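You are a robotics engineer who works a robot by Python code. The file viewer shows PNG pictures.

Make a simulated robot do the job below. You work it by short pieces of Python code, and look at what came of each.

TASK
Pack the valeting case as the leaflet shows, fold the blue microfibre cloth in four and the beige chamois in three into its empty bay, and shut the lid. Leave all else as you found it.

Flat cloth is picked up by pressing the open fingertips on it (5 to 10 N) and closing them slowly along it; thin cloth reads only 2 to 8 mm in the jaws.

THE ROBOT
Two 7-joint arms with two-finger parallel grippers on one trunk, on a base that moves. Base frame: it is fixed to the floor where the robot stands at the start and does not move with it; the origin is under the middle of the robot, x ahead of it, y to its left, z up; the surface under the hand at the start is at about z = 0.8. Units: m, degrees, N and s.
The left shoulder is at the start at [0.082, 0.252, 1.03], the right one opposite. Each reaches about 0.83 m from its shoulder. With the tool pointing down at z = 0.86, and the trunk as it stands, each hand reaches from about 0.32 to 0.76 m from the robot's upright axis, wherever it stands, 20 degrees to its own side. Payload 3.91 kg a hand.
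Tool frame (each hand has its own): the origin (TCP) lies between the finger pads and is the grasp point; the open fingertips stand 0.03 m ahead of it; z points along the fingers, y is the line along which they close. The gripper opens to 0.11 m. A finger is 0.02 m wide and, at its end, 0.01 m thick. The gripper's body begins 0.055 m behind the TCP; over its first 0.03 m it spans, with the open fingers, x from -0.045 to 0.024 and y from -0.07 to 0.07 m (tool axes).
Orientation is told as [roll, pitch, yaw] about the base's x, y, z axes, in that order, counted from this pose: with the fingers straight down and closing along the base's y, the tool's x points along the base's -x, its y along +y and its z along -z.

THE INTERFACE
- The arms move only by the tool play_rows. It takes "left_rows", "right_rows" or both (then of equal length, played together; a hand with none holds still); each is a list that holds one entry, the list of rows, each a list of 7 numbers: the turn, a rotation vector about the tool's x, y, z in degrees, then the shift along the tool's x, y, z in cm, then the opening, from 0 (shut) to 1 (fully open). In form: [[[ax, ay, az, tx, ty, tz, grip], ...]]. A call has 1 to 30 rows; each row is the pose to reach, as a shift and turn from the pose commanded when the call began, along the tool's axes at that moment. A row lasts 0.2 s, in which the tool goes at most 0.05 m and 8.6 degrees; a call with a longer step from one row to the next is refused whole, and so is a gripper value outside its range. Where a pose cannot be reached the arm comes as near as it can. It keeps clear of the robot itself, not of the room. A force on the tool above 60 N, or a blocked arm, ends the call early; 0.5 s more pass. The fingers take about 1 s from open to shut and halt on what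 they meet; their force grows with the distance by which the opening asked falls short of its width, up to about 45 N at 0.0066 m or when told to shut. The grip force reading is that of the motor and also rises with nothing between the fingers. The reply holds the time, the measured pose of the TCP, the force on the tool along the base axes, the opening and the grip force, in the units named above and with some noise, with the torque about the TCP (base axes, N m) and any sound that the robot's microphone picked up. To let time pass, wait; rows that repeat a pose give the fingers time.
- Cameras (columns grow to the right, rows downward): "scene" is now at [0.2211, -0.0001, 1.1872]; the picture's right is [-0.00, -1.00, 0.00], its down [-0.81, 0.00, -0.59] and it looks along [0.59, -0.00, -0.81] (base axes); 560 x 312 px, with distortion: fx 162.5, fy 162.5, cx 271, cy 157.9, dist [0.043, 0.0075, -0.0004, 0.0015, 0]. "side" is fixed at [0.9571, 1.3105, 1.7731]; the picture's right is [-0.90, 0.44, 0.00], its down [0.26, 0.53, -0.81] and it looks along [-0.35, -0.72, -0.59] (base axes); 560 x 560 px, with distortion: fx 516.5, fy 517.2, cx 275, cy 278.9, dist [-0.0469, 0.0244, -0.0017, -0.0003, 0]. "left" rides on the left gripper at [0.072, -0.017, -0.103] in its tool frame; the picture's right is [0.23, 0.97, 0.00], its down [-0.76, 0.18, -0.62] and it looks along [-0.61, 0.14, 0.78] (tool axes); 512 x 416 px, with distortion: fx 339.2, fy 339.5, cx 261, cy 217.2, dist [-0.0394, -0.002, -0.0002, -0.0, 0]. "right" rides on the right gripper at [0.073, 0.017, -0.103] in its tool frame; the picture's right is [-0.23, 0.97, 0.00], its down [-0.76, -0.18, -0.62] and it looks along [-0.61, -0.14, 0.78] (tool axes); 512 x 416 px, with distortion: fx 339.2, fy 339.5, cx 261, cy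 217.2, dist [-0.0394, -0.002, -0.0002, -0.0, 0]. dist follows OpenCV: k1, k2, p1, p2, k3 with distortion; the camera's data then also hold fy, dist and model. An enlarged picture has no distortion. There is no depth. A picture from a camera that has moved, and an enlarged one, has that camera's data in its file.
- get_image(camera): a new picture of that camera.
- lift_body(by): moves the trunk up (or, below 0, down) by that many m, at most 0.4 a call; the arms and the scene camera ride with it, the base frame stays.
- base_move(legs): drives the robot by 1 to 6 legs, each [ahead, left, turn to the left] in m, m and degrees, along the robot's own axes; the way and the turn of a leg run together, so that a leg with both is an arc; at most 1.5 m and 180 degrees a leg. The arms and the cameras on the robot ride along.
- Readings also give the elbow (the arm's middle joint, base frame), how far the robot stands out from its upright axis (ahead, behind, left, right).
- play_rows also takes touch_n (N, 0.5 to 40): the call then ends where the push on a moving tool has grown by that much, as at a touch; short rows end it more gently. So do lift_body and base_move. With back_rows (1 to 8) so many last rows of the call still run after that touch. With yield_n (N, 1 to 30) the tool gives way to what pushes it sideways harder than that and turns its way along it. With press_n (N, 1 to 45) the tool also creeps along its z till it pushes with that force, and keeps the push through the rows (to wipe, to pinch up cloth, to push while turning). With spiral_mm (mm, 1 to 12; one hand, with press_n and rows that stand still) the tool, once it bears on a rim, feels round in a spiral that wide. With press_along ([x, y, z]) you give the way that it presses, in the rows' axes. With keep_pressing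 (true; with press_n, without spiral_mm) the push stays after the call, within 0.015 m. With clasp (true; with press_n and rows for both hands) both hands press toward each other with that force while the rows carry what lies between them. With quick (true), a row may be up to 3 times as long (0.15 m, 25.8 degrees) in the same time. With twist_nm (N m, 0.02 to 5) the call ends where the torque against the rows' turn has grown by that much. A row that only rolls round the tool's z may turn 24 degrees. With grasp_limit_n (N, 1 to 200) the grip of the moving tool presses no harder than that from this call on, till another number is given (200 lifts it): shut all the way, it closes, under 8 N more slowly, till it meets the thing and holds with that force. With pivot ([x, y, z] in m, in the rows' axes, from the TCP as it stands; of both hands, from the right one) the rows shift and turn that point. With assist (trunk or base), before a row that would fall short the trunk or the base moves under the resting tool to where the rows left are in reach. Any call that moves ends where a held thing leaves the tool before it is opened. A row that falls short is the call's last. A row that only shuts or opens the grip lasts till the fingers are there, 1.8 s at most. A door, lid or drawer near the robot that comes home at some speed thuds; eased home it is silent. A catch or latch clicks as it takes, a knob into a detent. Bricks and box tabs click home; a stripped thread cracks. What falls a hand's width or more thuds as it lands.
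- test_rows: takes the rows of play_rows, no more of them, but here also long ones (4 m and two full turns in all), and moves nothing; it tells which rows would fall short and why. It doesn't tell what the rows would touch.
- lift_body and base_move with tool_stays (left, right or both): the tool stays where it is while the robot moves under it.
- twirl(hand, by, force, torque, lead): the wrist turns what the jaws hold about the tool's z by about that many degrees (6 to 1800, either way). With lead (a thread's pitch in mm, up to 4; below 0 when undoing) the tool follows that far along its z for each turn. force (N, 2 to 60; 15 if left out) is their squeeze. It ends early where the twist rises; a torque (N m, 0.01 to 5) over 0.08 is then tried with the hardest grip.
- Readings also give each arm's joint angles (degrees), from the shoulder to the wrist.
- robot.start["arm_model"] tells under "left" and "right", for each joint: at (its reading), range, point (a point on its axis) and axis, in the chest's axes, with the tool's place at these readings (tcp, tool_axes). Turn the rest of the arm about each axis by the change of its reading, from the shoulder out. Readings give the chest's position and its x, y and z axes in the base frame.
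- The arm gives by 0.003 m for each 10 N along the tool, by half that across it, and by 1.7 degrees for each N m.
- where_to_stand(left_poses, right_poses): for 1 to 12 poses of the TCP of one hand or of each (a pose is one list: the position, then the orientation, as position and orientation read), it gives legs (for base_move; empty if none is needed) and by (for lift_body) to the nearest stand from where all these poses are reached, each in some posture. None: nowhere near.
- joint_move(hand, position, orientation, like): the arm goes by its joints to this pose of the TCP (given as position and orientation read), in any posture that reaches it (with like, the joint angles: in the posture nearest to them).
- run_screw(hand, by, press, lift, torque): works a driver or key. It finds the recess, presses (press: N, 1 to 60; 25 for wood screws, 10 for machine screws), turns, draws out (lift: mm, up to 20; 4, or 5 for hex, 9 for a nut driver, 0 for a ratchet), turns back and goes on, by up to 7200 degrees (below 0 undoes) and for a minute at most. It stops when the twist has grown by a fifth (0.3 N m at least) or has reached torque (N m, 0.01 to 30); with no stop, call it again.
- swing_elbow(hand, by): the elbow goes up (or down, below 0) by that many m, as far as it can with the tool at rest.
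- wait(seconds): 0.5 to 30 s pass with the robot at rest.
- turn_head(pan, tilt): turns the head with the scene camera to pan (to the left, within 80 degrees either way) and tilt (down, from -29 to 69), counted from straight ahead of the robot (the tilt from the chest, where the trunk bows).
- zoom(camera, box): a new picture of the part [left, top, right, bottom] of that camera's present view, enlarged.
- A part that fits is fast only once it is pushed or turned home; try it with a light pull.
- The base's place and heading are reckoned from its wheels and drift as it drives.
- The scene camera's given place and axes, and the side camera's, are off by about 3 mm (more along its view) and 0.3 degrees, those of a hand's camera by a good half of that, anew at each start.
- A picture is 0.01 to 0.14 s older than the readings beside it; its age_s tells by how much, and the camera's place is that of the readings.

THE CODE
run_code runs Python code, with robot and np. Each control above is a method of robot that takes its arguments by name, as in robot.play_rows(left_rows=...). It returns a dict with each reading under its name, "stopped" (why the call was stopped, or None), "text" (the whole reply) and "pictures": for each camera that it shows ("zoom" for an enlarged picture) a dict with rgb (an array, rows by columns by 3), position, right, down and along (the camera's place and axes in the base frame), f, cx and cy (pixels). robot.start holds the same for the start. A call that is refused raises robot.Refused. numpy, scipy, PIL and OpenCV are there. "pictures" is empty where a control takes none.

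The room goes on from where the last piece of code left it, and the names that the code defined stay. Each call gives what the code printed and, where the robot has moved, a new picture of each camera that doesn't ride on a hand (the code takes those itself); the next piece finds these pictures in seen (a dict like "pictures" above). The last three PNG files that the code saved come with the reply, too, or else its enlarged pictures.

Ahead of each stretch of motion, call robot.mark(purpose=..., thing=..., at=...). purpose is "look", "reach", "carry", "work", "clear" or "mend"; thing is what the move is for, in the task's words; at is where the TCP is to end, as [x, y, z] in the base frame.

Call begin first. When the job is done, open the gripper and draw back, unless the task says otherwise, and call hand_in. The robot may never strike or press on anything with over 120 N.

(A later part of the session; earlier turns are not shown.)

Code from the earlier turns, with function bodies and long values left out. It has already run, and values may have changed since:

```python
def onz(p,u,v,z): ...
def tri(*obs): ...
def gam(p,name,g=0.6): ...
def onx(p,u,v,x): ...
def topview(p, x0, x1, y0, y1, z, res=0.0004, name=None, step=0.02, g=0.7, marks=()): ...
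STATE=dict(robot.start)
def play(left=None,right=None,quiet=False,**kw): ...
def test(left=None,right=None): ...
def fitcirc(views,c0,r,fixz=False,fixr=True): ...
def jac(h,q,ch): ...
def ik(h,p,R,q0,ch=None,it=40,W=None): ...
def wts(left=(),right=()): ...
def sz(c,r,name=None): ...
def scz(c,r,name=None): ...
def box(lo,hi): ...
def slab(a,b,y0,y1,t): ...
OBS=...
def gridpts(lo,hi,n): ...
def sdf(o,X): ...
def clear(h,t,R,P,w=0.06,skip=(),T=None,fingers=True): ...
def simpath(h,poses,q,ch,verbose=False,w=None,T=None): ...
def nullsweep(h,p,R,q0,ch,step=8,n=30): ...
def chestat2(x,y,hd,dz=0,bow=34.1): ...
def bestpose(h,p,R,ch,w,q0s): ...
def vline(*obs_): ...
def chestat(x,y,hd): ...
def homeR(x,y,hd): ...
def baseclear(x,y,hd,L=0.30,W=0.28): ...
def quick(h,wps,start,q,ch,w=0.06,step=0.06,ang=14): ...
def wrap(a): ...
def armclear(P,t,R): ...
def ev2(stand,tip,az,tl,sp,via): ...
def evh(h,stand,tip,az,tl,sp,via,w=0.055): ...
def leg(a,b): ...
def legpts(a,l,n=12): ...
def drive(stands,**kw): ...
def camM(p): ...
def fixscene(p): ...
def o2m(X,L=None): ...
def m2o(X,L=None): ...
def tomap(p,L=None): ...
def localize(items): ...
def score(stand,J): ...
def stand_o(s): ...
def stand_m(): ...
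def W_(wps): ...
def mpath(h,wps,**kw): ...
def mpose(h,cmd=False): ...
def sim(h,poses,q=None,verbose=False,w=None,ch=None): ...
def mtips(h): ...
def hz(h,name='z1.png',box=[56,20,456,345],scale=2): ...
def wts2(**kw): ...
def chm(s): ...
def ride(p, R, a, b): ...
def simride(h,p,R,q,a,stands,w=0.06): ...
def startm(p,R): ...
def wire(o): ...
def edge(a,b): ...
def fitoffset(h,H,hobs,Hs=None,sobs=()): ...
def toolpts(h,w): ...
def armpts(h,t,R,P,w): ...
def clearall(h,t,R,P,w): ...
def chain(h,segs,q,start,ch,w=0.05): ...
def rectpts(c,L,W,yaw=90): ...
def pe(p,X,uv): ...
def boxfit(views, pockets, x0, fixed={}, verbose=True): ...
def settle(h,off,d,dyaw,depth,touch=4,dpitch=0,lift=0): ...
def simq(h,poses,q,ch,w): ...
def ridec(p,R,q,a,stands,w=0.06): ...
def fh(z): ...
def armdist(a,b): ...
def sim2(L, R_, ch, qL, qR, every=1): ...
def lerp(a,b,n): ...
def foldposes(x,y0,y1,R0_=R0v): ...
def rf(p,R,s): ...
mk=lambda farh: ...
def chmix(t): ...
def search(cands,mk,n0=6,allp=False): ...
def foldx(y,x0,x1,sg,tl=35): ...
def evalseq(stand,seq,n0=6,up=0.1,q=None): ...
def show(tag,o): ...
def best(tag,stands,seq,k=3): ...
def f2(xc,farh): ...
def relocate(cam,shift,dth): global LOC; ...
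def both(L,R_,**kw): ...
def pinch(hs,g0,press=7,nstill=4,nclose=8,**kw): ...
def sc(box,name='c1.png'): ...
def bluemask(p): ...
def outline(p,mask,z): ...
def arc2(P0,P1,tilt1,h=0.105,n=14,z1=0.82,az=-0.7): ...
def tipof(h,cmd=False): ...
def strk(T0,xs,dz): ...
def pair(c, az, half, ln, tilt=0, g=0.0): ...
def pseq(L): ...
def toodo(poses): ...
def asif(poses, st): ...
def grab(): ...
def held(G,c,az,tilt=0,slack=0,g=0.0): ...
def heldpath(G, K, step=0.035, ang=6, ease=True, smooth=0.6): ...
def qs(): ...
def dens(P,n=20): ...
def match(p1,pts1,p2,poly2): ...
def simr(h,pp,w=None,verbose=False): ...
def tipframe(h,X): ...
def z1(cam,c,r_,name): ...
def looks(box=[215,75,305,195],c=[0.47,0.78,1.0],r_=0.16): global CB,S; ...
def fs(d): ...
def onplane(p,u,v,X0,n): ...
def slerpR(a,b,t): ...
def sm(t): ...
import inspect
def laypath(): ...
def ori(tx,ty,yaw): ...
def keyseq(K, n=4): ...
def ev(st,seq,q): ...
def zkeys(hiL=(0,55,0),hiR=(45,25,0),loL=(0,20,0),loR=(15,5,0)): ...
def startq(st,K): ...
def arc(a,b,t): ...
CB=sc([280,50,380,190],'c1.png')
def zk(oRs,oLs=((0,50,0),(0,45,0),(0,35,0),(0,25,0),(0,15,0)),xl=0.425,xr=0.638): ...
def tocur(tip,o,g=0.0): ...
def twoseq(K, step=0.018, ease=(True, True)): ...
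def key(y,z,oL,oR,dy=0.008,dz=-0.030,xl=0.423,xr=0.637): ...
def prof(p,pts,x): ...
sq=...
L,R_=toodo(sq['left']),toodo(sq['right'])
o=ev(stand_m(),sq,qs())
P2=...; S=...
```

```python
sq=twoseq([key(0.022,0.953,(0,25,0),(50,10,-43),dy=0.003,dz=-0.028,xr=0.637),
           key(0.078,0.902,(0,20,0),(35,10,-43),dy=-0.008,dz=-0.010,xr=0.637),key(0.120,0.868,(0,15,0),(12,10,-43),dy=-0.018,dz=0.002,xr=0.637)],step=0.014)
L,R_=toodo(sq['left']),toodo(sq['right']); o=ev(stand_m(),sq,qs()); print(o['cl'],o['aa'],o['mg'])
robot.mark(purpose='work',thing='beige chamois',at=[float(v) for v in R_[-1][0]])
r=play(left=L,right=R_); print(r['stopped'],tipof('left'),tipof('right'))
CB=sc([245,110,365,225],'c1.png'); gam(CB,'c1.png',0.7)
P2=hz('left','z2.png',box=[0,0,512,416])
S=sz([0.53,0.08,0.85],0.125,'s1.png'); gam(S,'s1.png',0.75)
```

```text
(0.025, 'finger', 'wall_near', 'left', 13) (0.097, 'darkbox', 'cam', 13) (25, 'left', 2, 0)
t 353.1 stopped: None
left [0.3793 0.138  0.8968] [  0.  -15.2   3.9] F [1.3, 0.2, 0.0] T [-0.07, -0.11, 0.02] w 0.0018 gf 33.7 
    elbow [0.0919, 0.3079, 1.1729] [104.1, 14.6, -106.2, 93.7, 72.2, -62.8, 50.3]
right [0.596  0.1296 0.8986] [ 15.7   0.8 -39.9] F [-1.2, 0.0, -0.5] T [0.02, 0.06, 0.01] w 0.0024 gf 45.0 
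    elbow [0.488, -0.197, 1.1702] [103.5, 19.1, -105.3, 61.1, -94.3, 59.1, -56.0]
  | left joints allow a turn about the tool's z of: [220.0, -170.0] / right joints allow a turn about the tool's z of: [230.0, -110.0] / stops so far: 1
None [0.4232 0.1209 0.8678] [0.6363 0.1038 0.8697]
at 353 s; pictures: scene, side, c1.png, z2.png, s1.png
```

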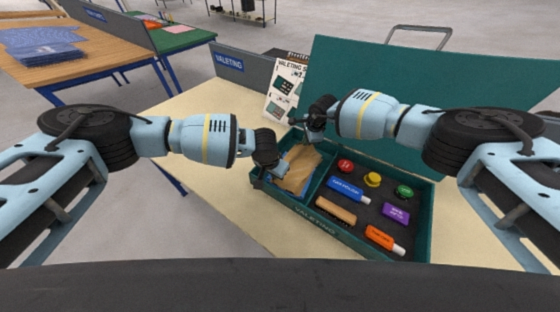

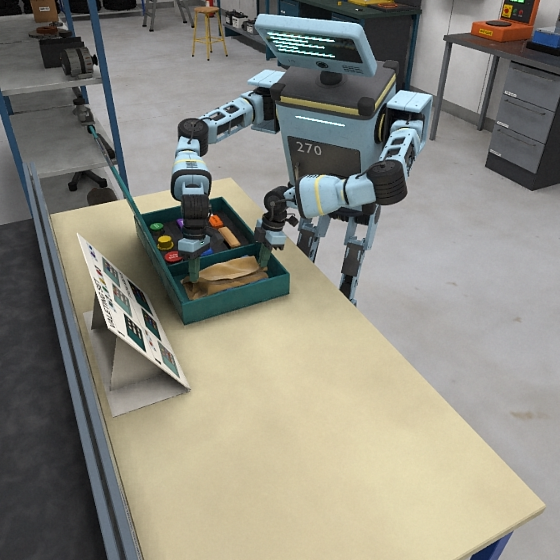

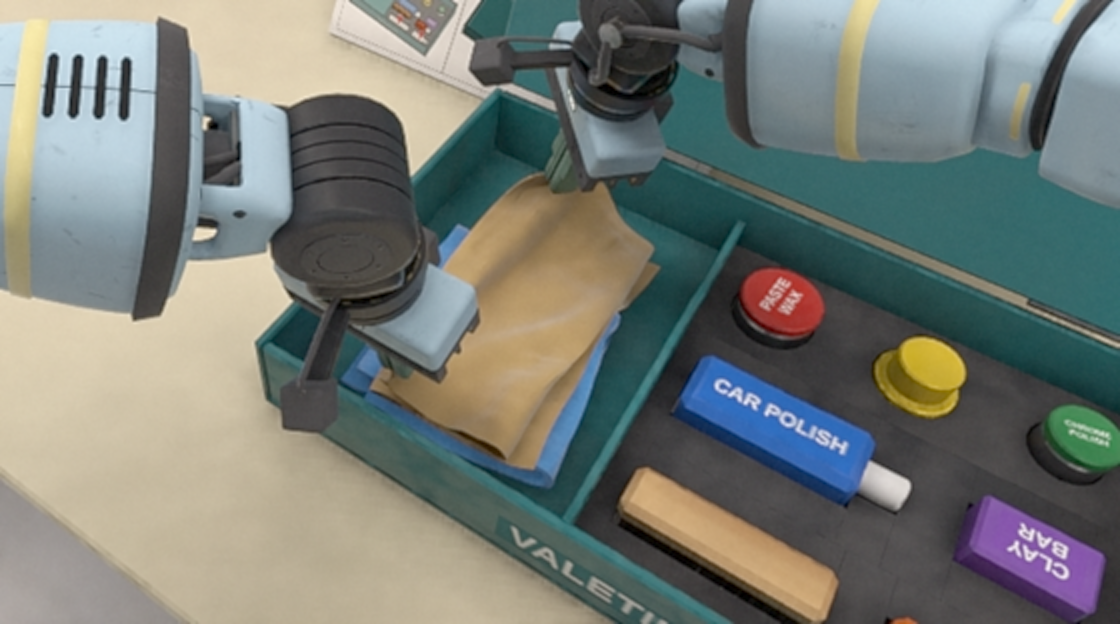

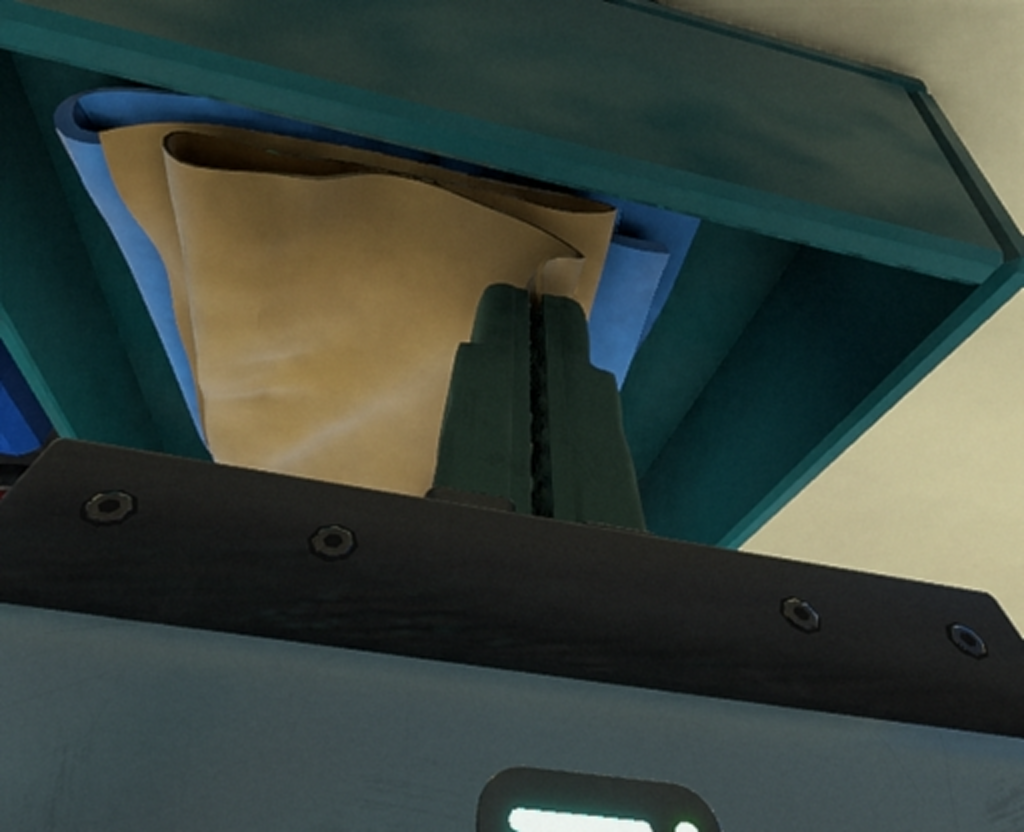

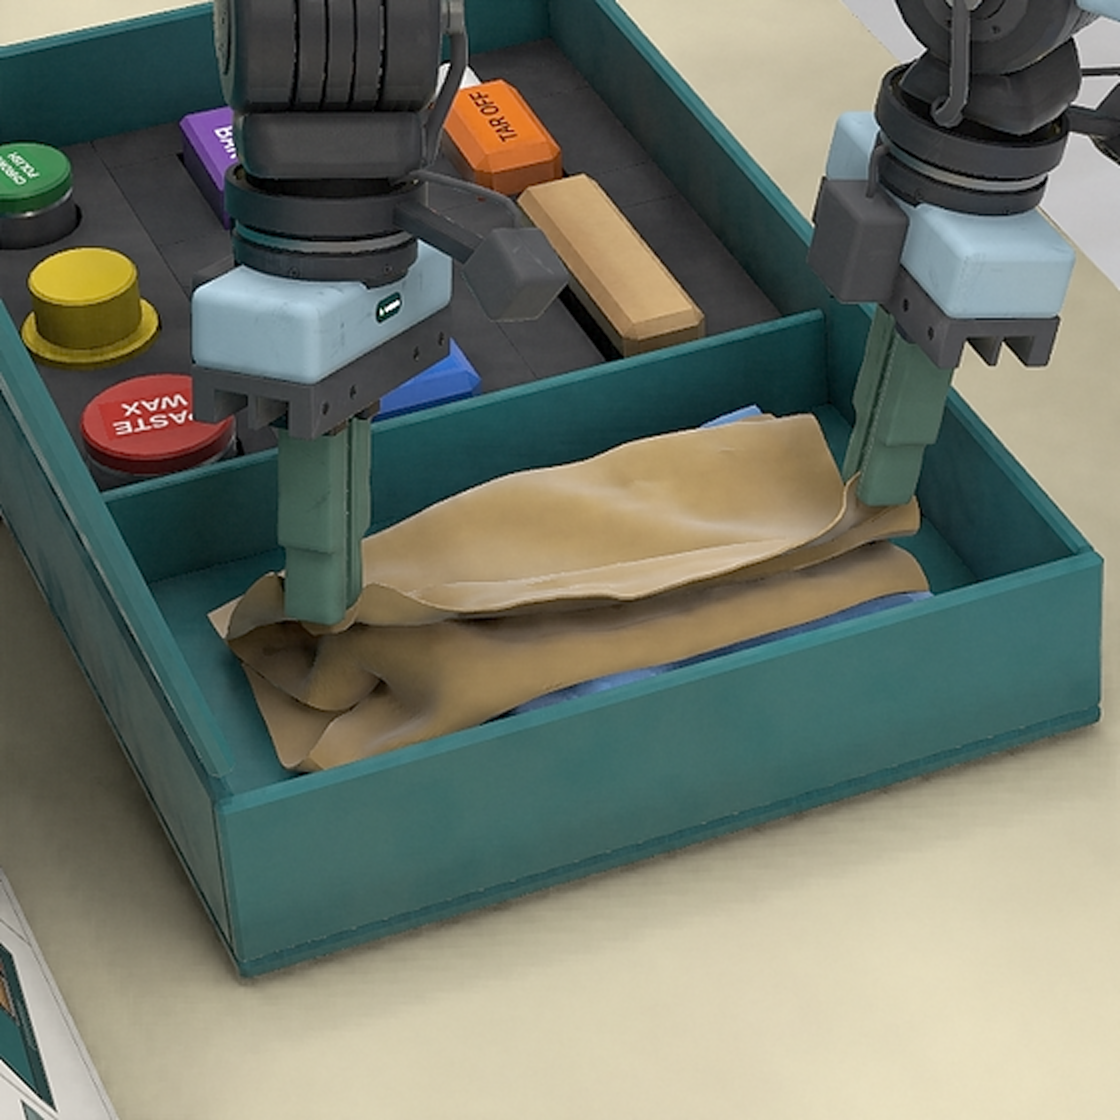

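```python
oL1=(-8,6,42); oR1=(5,10,-43)
sq=twoseq([([0.423,0.140,0.853],oL1,[0.637,0.109,0.865],oR1)],step=0.01)
G=0.2
for h,o_ in(('left',oL1),('right',oR1)):
    p,R,_=sq[h][-1]; sq[h]+= [(p,R,G)]*3
    d=np.array([-0.004,0.006,0]) if h=='left' else np.array([0.003,0.006,0])
    sq[h]+=[(p+d*k+[0,0,z],R,G) for k,z in((0.7,0.008),(1.2,0.025),(1.4,0.05))]
q={h:np.array(STATE[h+'_joint angles']) for h in sq}
L,R_=toodo(sq['left']),toodo(sq['right']); sim('left',L); sim('right',R_); o=ev(stand_m(),sq,qs()); print(o['cl'],o['aa'],o['mg']); test(left=L,right=R_)
```

```text
sim 14 rows: clear ((0.009, 'finger', 'wall_near'), 11) joint margin (37, 2, 0) err 0.0002 max dq 3 end q [103.  18. -98.  86.  89. -71.  76.]
sim 14 rows: clear ((0.038, 'finger', 'wall_far'), 11) joint margin (34, 2, 11) err 0.0002 max dq 2 end q [ 107.   12. -105.   50.  -90.   70.  -62.]
(0.009, 'finger', 'wall_near', 'left', 11) (0.077, 'housing', 'cam', 7) (34, 'right', 2, 12)
14 rows: every row is in reach
at 353 s; pictures: scene, side
```

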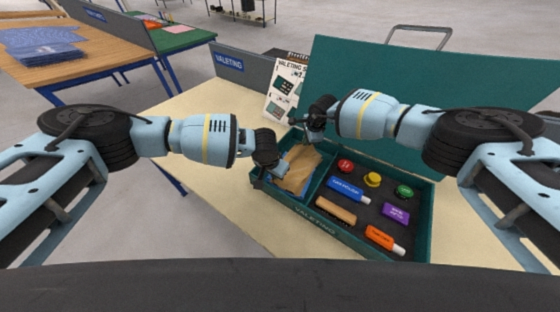

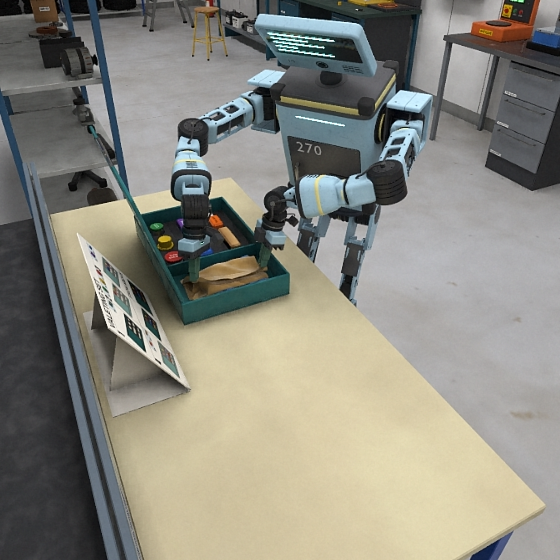

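```python
n0=len(L)-6
robot.mark(purpose='work',thing='beige chamois',at=[float(v) for v in R_[n0-1][0]])
r=play(left=L[:n0],right=R_[:n0]); print(r['stopped'],tipof('left'),tipof('right'))
CB=sc([245,110,365,225],'c1.png'); gam(CB,'c1.png',0.7)
P2=hz('left','z2.png',box=[0,0,512,416])
S=sz([0.53,0.08,0.85],0.125,'s1.png'); gam(S,'s1.png',0.75)
```

```text
t 355.4 stopped: None
left [0.3826 0.1623 0.8823] [-9.9  1.2 46.2] F [0.5, 0.0, -0.1] T [-0.03, -0.12, -0.03] w 0.0018 gf 34.5 
    elbow [0.086, 0.3048, 1.1441] [97.8, 15.0, -99.2, 80.7, 85.7, -67.4, 74.0]
right [0.5952 0.1392 0.8943] [ 10.3  -3.8 -39.9] F [-0.7, -0.3, -0.4] T [0.09, 0.02, 0.0] w 0.0024 gf 45.0 
    elbow [0.465, -0.1591, 1.1662] [102.3, 11.4, -106.0, 49.4, -91.8, 65.8, -61.1]
  | left joints allow a turn about the tool's z of: [240.0, -100.0] / right joints allow a turn about the tool's z of: [230.0, -110.0] / stops so far: 1
None [0.4233 0.1407 0.8528] [0.6359 0.1098 0.8648]
at 355 s; pictures: scene, side, c1.png, z2.png, s1.png
```

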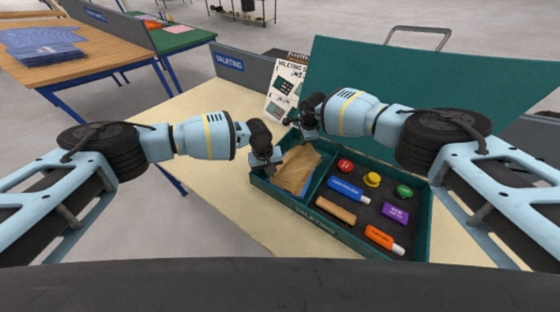

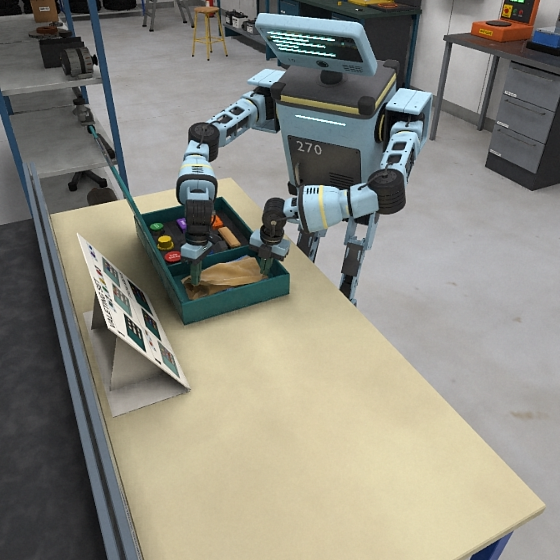

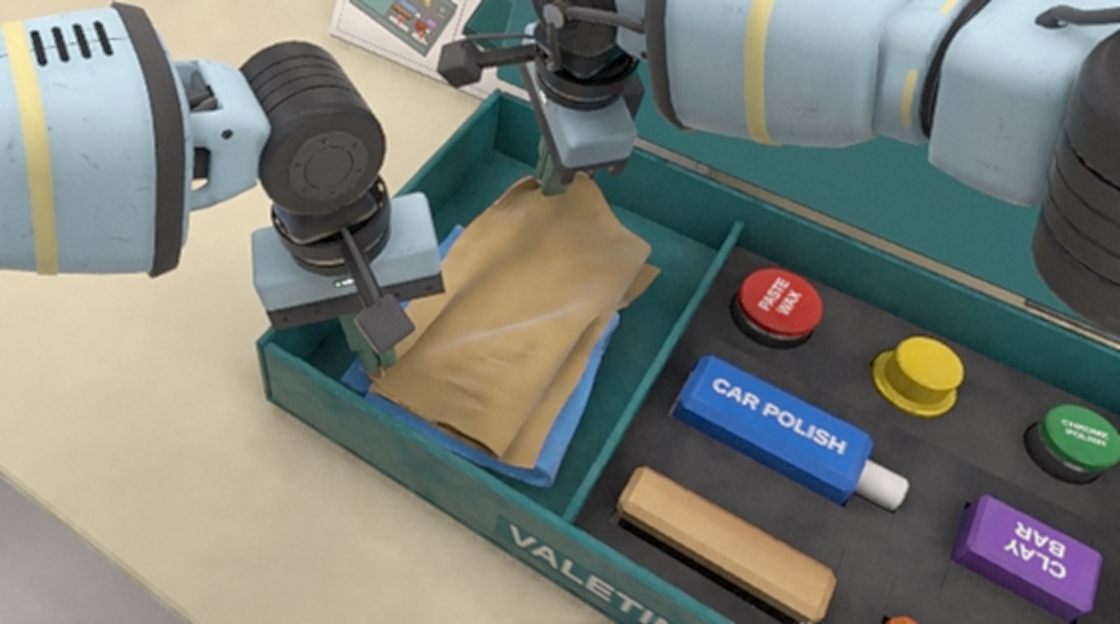

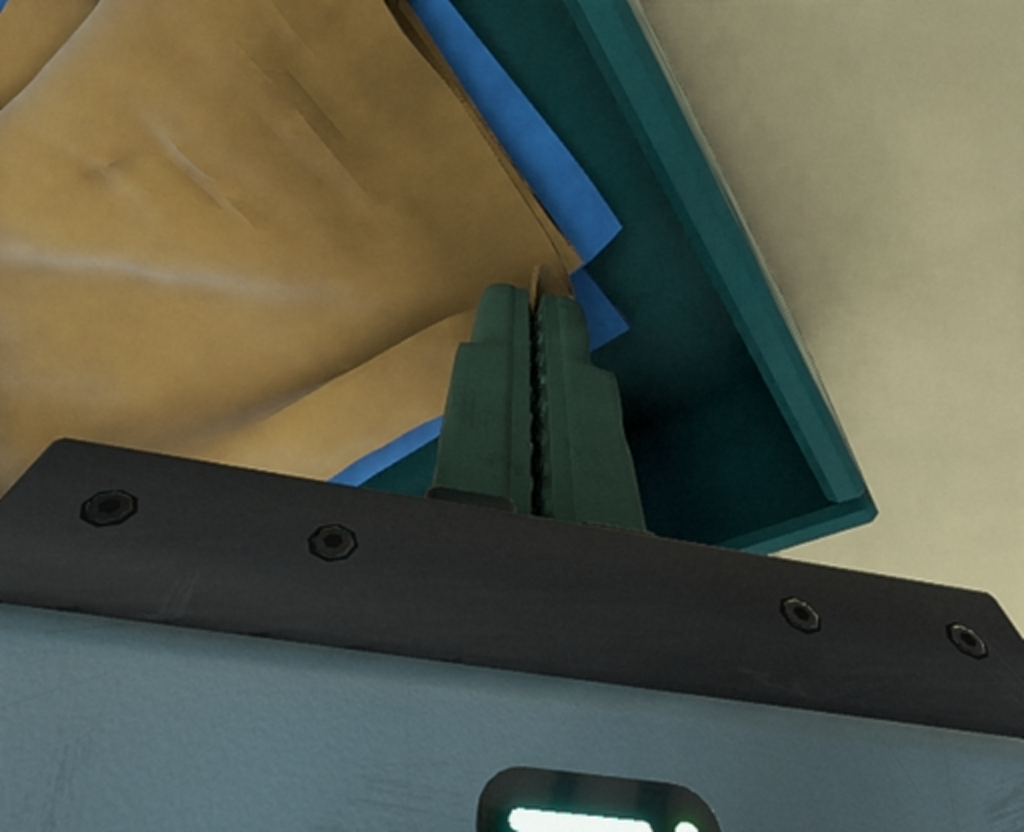

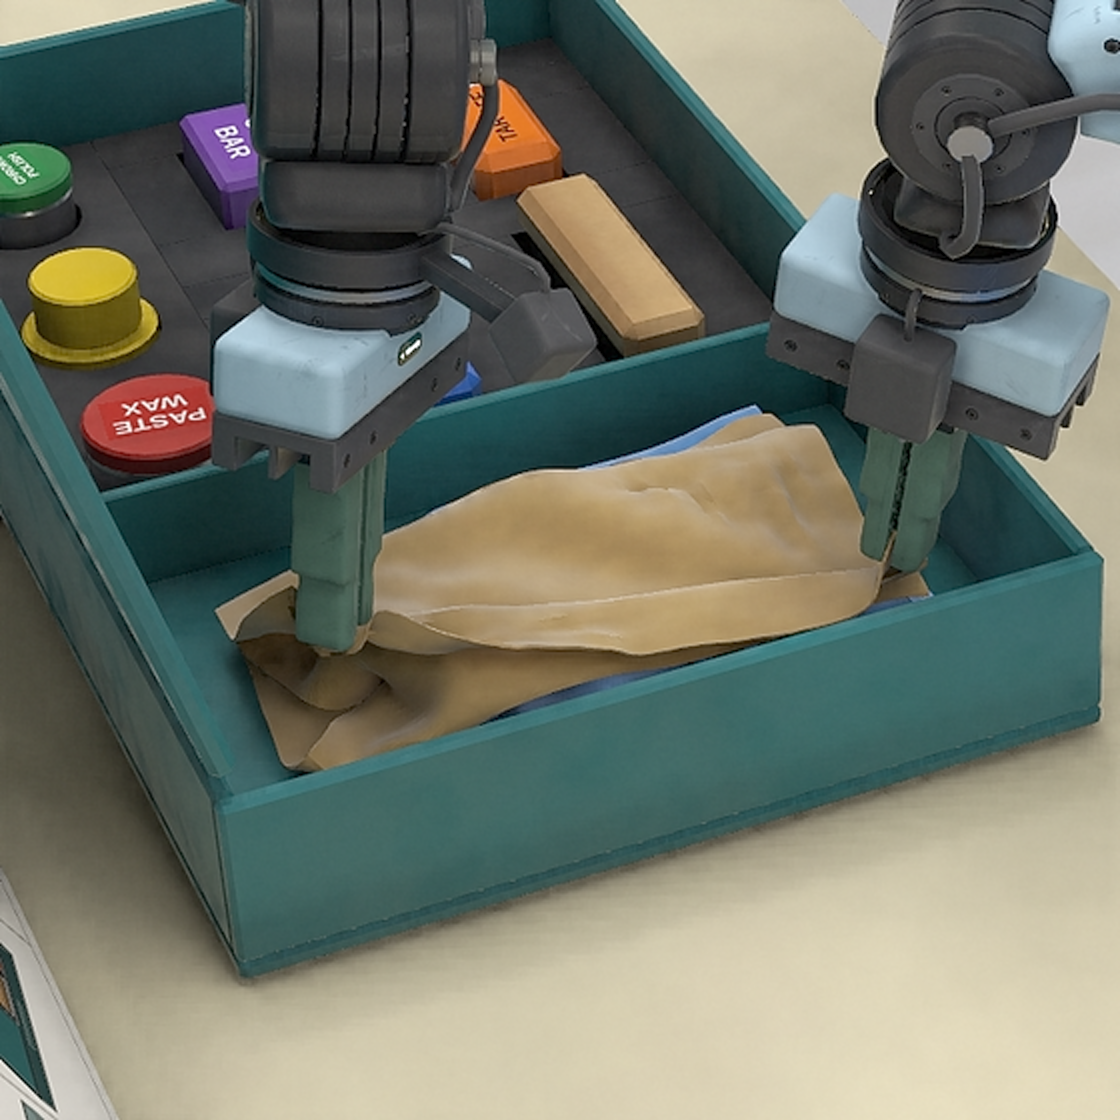

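```python
for uv,z in(((500,457),0.84),((535,405),0.84),((572,345),0.842),((615,310),0.84),((651,245),0.835)): print('c2',uv,onz(CB,*uv,z))
for uv,z in(((533,467),0.838),((560,415),0.832),((590,360),0.83),((625,310),0.826),((660,268),0.815)): print('free',uv,onz(CB,*uv,z))
for uv in((530,177),(500,200),(470,225),(450,262),(440,300)): print('top',uv,onz(CB,*uv,0.848))
for uv in((870,600),(800,632),(630,654),(520,648),(450,635),(390,612)): print('topS',uv,onz(S,*uv,0.848))
print(tri((CB,470,225),(S,630,654)))
```

```text
c2 (500, 457) [0.4123 0.03   0.84  ]
c2 (535, 405) [0.4614 0.03   0.84  ]
c2 (572, 345) [0.5207 0.0318 0.842 ]
c2 (615, 310) [0.5699 0.02   0.84  ]
c2 (651, 245) [0.6516 0.0254 0.835 ]
free (533, 467) [0.4196 0.0085 0.838 ]
free (560, 415) [0.4691 0.013  0.832 ]
free (590, 360) [0.5248 0.0168 0.83  ]
free (625, 310) [0.5856 0.0159 0.826 ]
free (660, 268) [0.6512 0.0123 0.815 ]
top (530, 177) [0.652  0.1398 0.848 ]
top (500, 200) [0.6137 0.1472 0.848 ]
top (470, 225) [0.5752 0.1531 0.848 ]
top (450, 262) [0.5325 0.1456 0.848 ]
top (440, 300) [0.4962 0.1318 0.848 ]
topS (870, 600) [0.4454 0.159  0.848 ]
topS (800, 632) [0.4769 0.1658 0.848 ]
topS (630, 654) [0.5381 0.1508 0.848 ]
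topS (520, 648) [0.5729 0.1297 0.848 ]
topS (450, 635) [0.5932 0.1109 0.848 ]
topS (390, 612) [0.6082 0.0877 0.848 ]
(array([0.5512, 0.1533, 0.8606]), [0.013, 0.013])
at 355 s; pictures: none, as the robot has not moved
```

```python
Lr,Rr_=L[n0:],R_[n0:]
for seq in(Lr,Rr_):
    p,R,g=seq[-1]; seq.append((p+[0,0,0.025],R,g))
robot.mark(purpose='clear',thing='beige chamois',at=[float(v) for v in Rr_[-1][0]])
r=play(left=Lr,right=Rr_); print(r['stopped'],tipof('left'),tipof('right'))
CB=sc([245,110,365,225],'c1.png'); gam(CB,'c1.png',0.7)
P1=hz('right','z1.png',box=[0,0,512,416])
S=sz([0.53,0.08,0.85],0.125,'s1.png'); gam(S,'s1.png',0.75)
```

```text
t 357.6 stopped: None
left [0.3763 0.1703 0.9575] [-10.1   1.1  46.3] F [-0.2, 0.4, 0.0] T [-0.06, -0.02, 0.0] w 0.0217 gf 0.1 
    elbow [0.0759, 0.322, 1.189] [106.0, 18.4, -97.2, 86.8, 91.6, -72.4, 75.7]
right [0.5995 0.1483 0.9688] [ 10.3  -3.8 -40. ] F [0.3, 0.1, -0.1] T [-0.01, 0.02, 0.0] w 0.0223 gf 0.0 
    elbow [0.4691, -0.1579, 1.204] [109.1, 11.9, -103.4, 50.8, -89.4, 72.7, -61.7]
  | left joints allow a turn about the tool's z of: [240.0, -90.0] / right joints allow a turn about the tool's z of: [230.0, -110.0] / stops so far: 1
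None [0.4177 0.1491 0.928 ] [0.6408 0.1186 0.9393]
at 358 s; pictures: scene, side, c1.png, z1.png, s1.png
```

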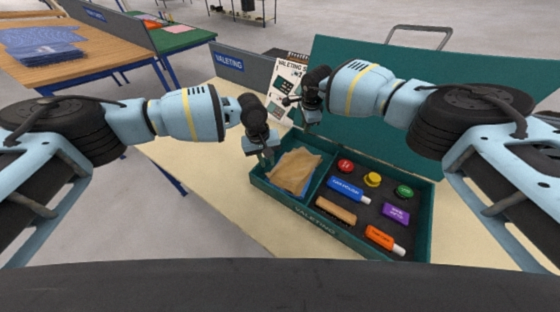

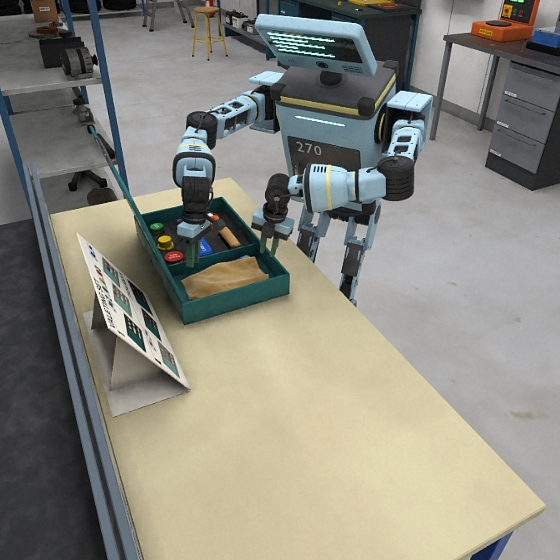

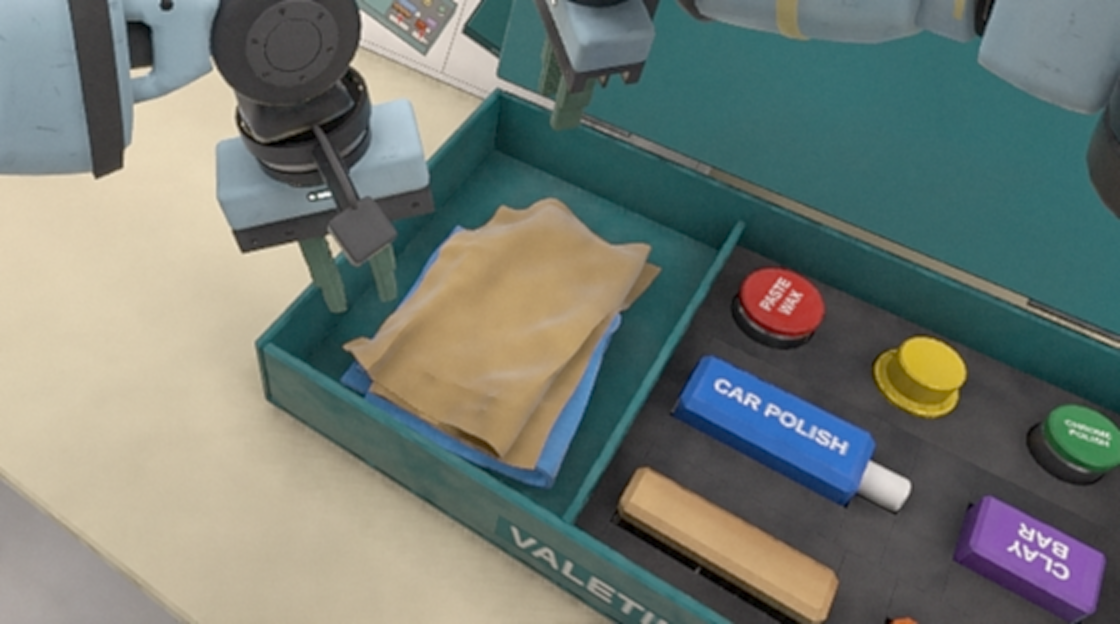

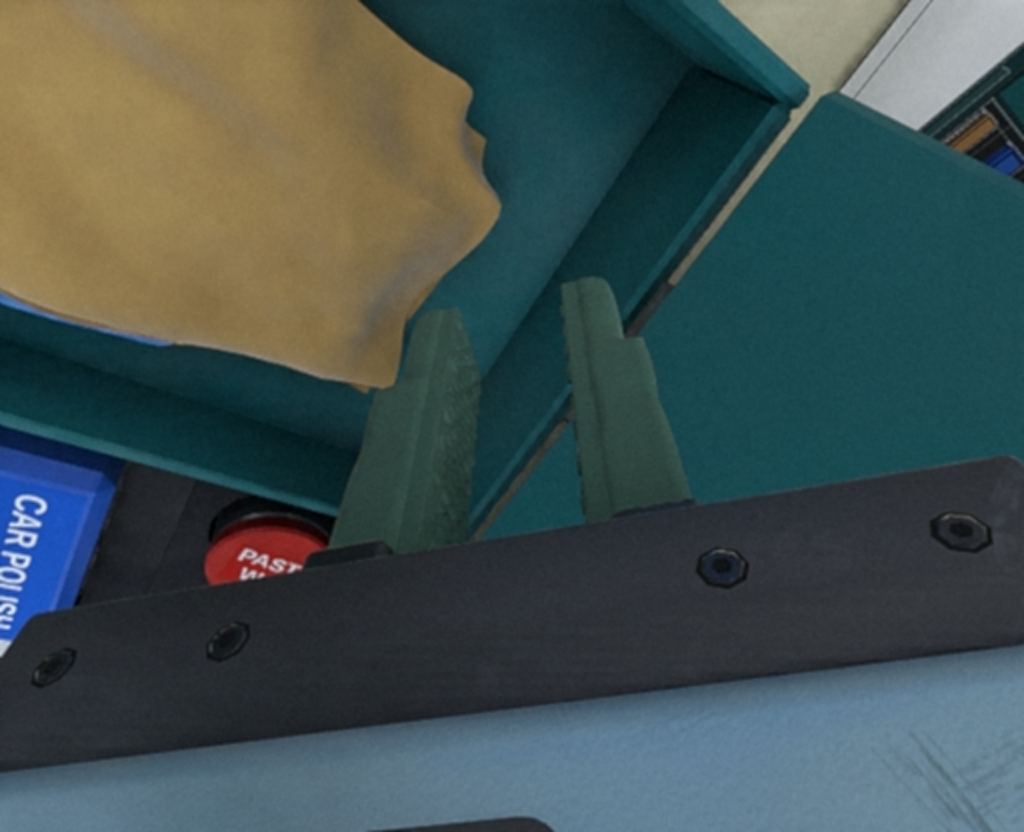

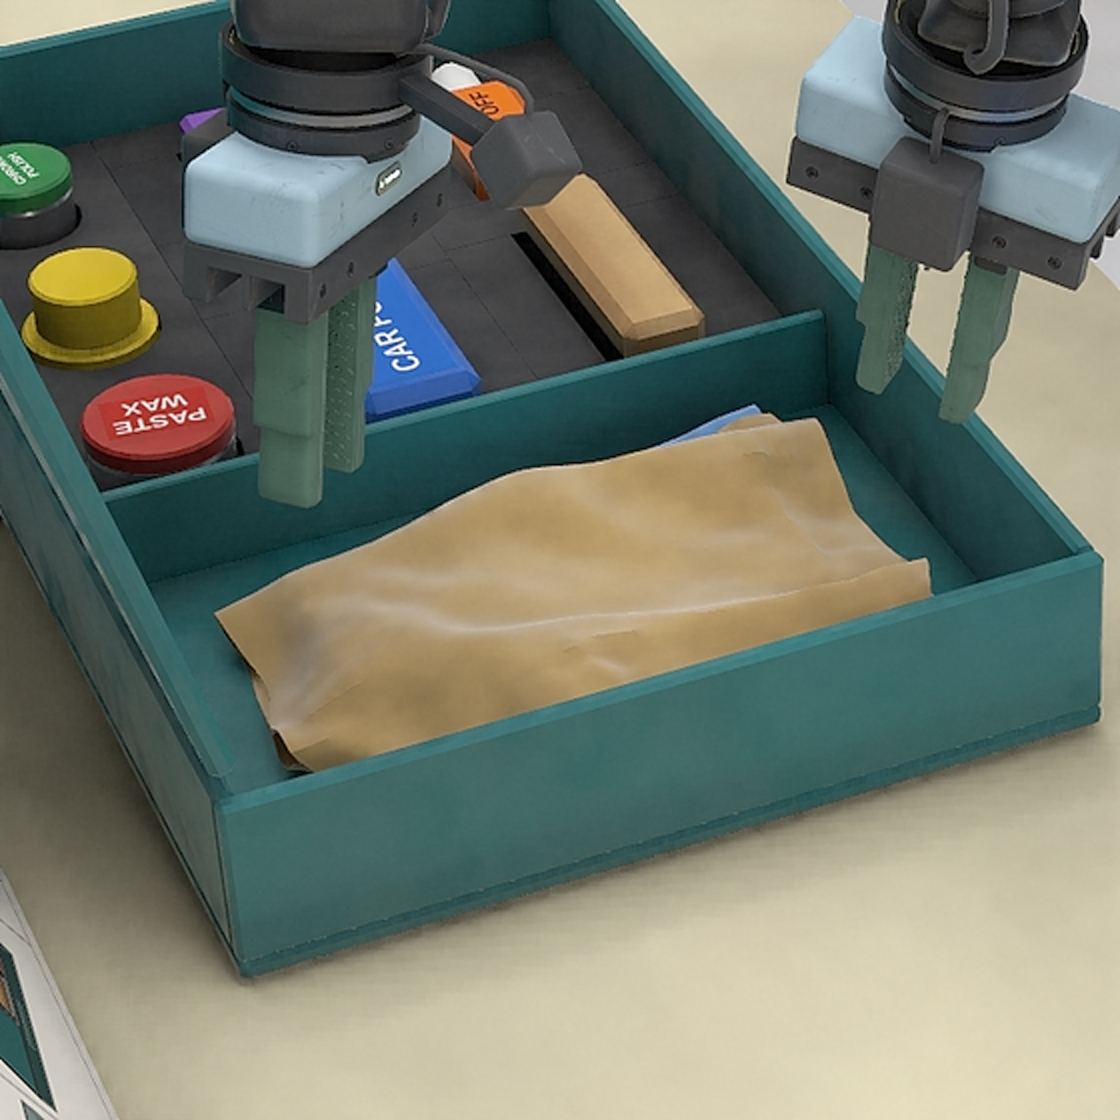

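```python
P2=hz('left','z2.png',box=[0,0,512,416])
print('A',tri((CB,344,346),(S,925,560)))
print('B?',tri((CB,499,207),(P1,472,92)),'far',tri((CB,552,198),(P1,500,208)),'c2far',tri((CB,650,246),(P1,393,385)))
for uv,z in(((400,310),0.84),((440,255),0.838),((462,230),0.835)): print(uv,onz(CB,*uv,z))
T=topview(CB,0.36,0.72,-0.05,0.23,0.838) if False else None
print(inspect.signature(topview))
```

```text
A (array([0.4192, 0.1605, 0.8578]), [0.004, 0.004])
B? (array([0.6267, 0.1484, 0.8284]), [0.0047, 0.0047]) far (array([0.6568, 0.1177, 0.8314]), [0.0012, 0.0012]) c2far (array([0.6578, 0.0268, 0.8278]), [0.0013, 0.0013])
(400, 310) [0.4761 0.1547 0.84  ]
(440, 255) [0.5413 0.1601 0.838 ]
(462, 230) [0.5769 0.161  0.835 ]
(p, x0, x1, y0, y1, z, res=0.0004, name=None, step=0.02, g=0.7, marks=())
at 358 s; pictures: z2.png
```

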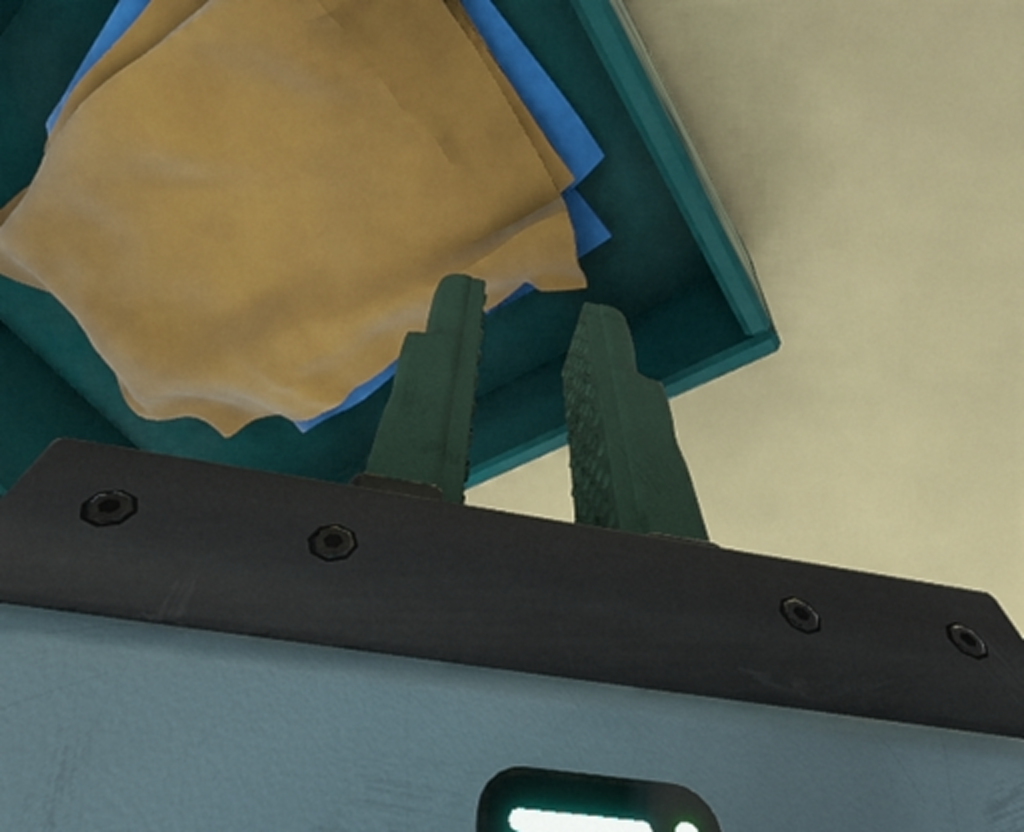

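```python
_=topview(CB,0.36,0.72,-0.05,0.23,0.836,name='t1.png')
print('A',tri((P2,586,288),(S,925,560)),tri((P2,586,288),(CB,344,346)))
Lf=sz([0.84,0.235,0.93],0.2,'s2.png'); gam(Lf,'s2.png',0.9)
C2=sc([290,130,450,275],'c2.png'); gam(C2,'c2.png',0.7)
```

```text
A (array([0.4219, 0.1649, 0.8623]), [0.0033, 0.0033]) (array([0.4274, 0.1735, 0.8347]), [0.0013, 0.0013])
at 358 s; pictures: t1.png, s2.png, c2.png
```

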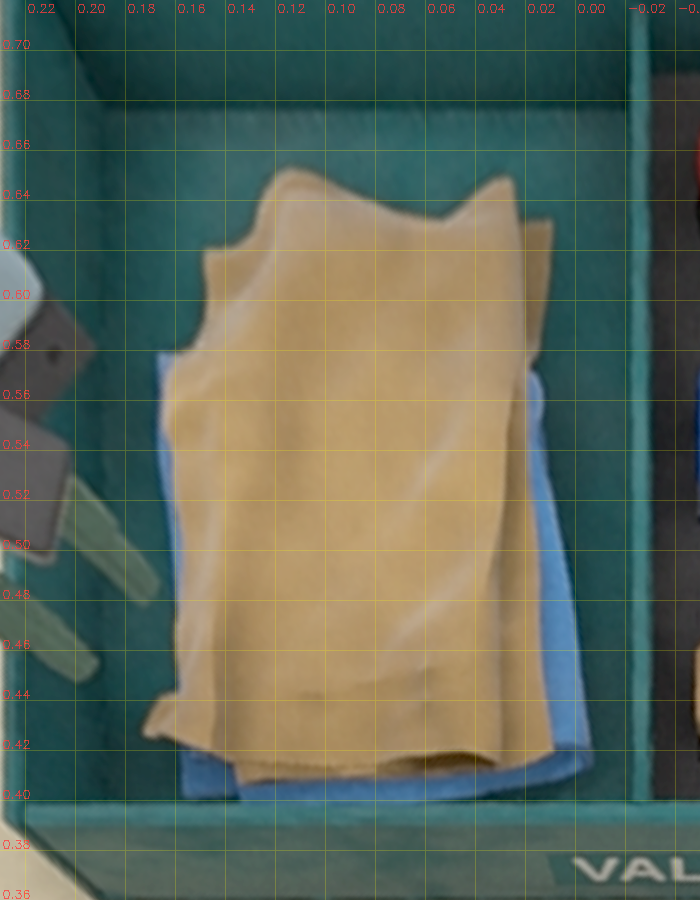

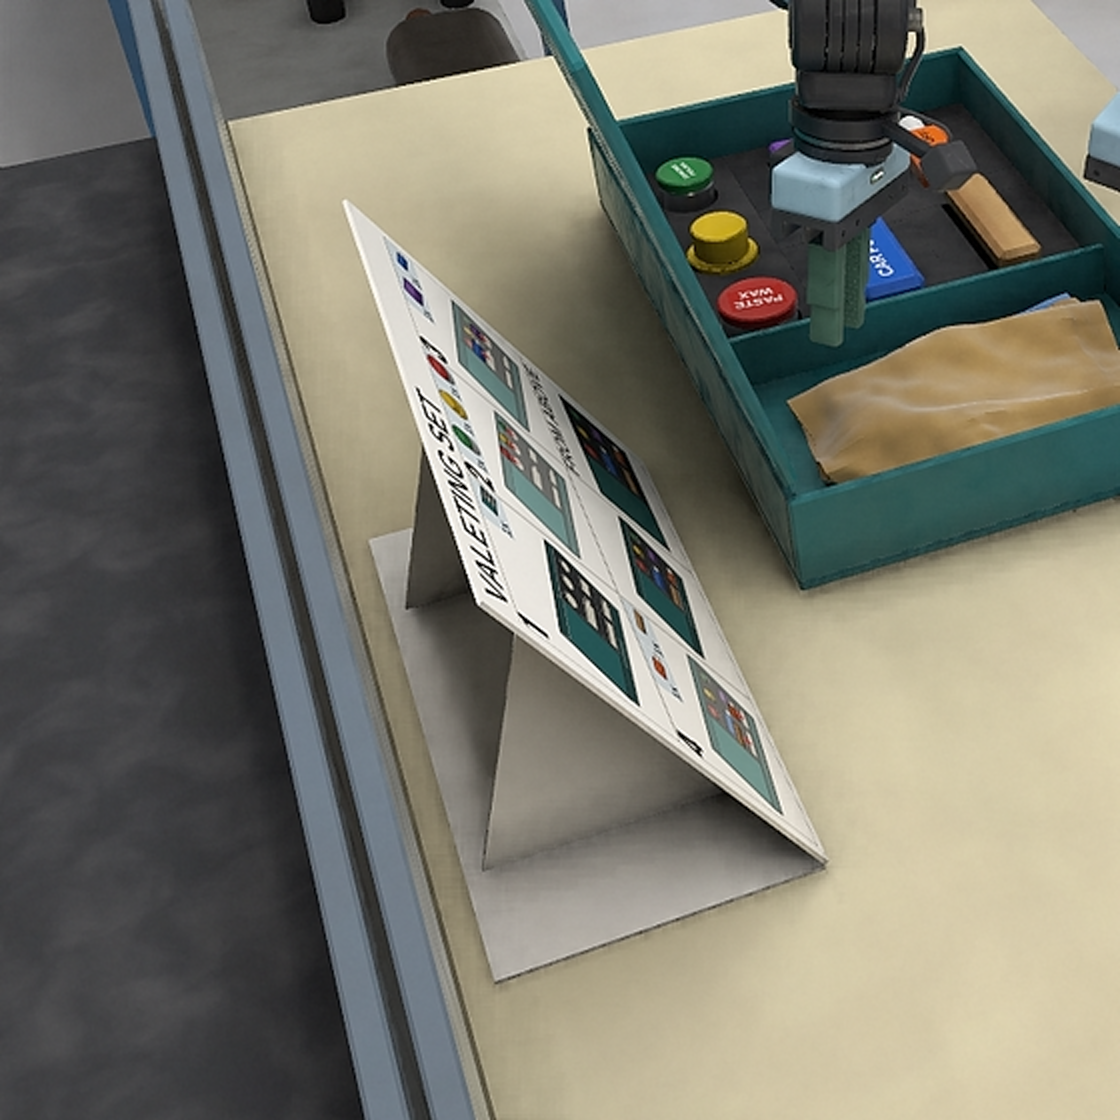

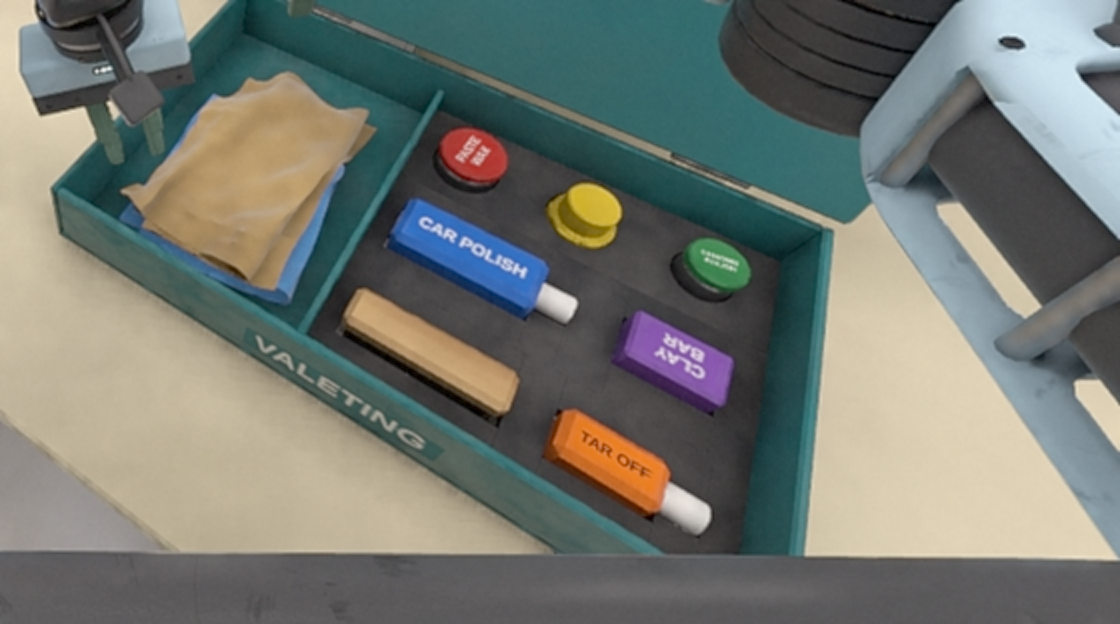

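```python
C2=sc([365,10,475,70],'c2.png'); gam(C2,'c2.png',0.8)
S2=sz([0.79,-0.05,1.21],0.1,'s2.png'); gam(S2,'s2.png',0.7)
S3=sz([0.71,0.17,0.9],0.06,'s3.png'); gam(S3,'s3.png',0.55)
print(OBS['lid'],OBS['handle'])
```

```text
(array([ 0.7478, -0.069 ,  1.0505]), array([[ 0.9678,  0.    ,  0.2516],
       [ 0.    ,  1.    ,  0.    ],
       [-0.2516,  0.    ,  0.9678]]), array([0.0045, 0.277 , 0.1679])) (array([ 0.797 , -0.0675,  1.2405]), array([[ 0.9691,  0.    ,  0.2467],
       [ 0.    ,  1.    ,  0.    ],
       [-0.2467,  0.    ,  0.9691]]), array([0.006 , 0.0675, 0.0284]))
at 358 s; pictures: c2.png, s2.png, s3.png
```

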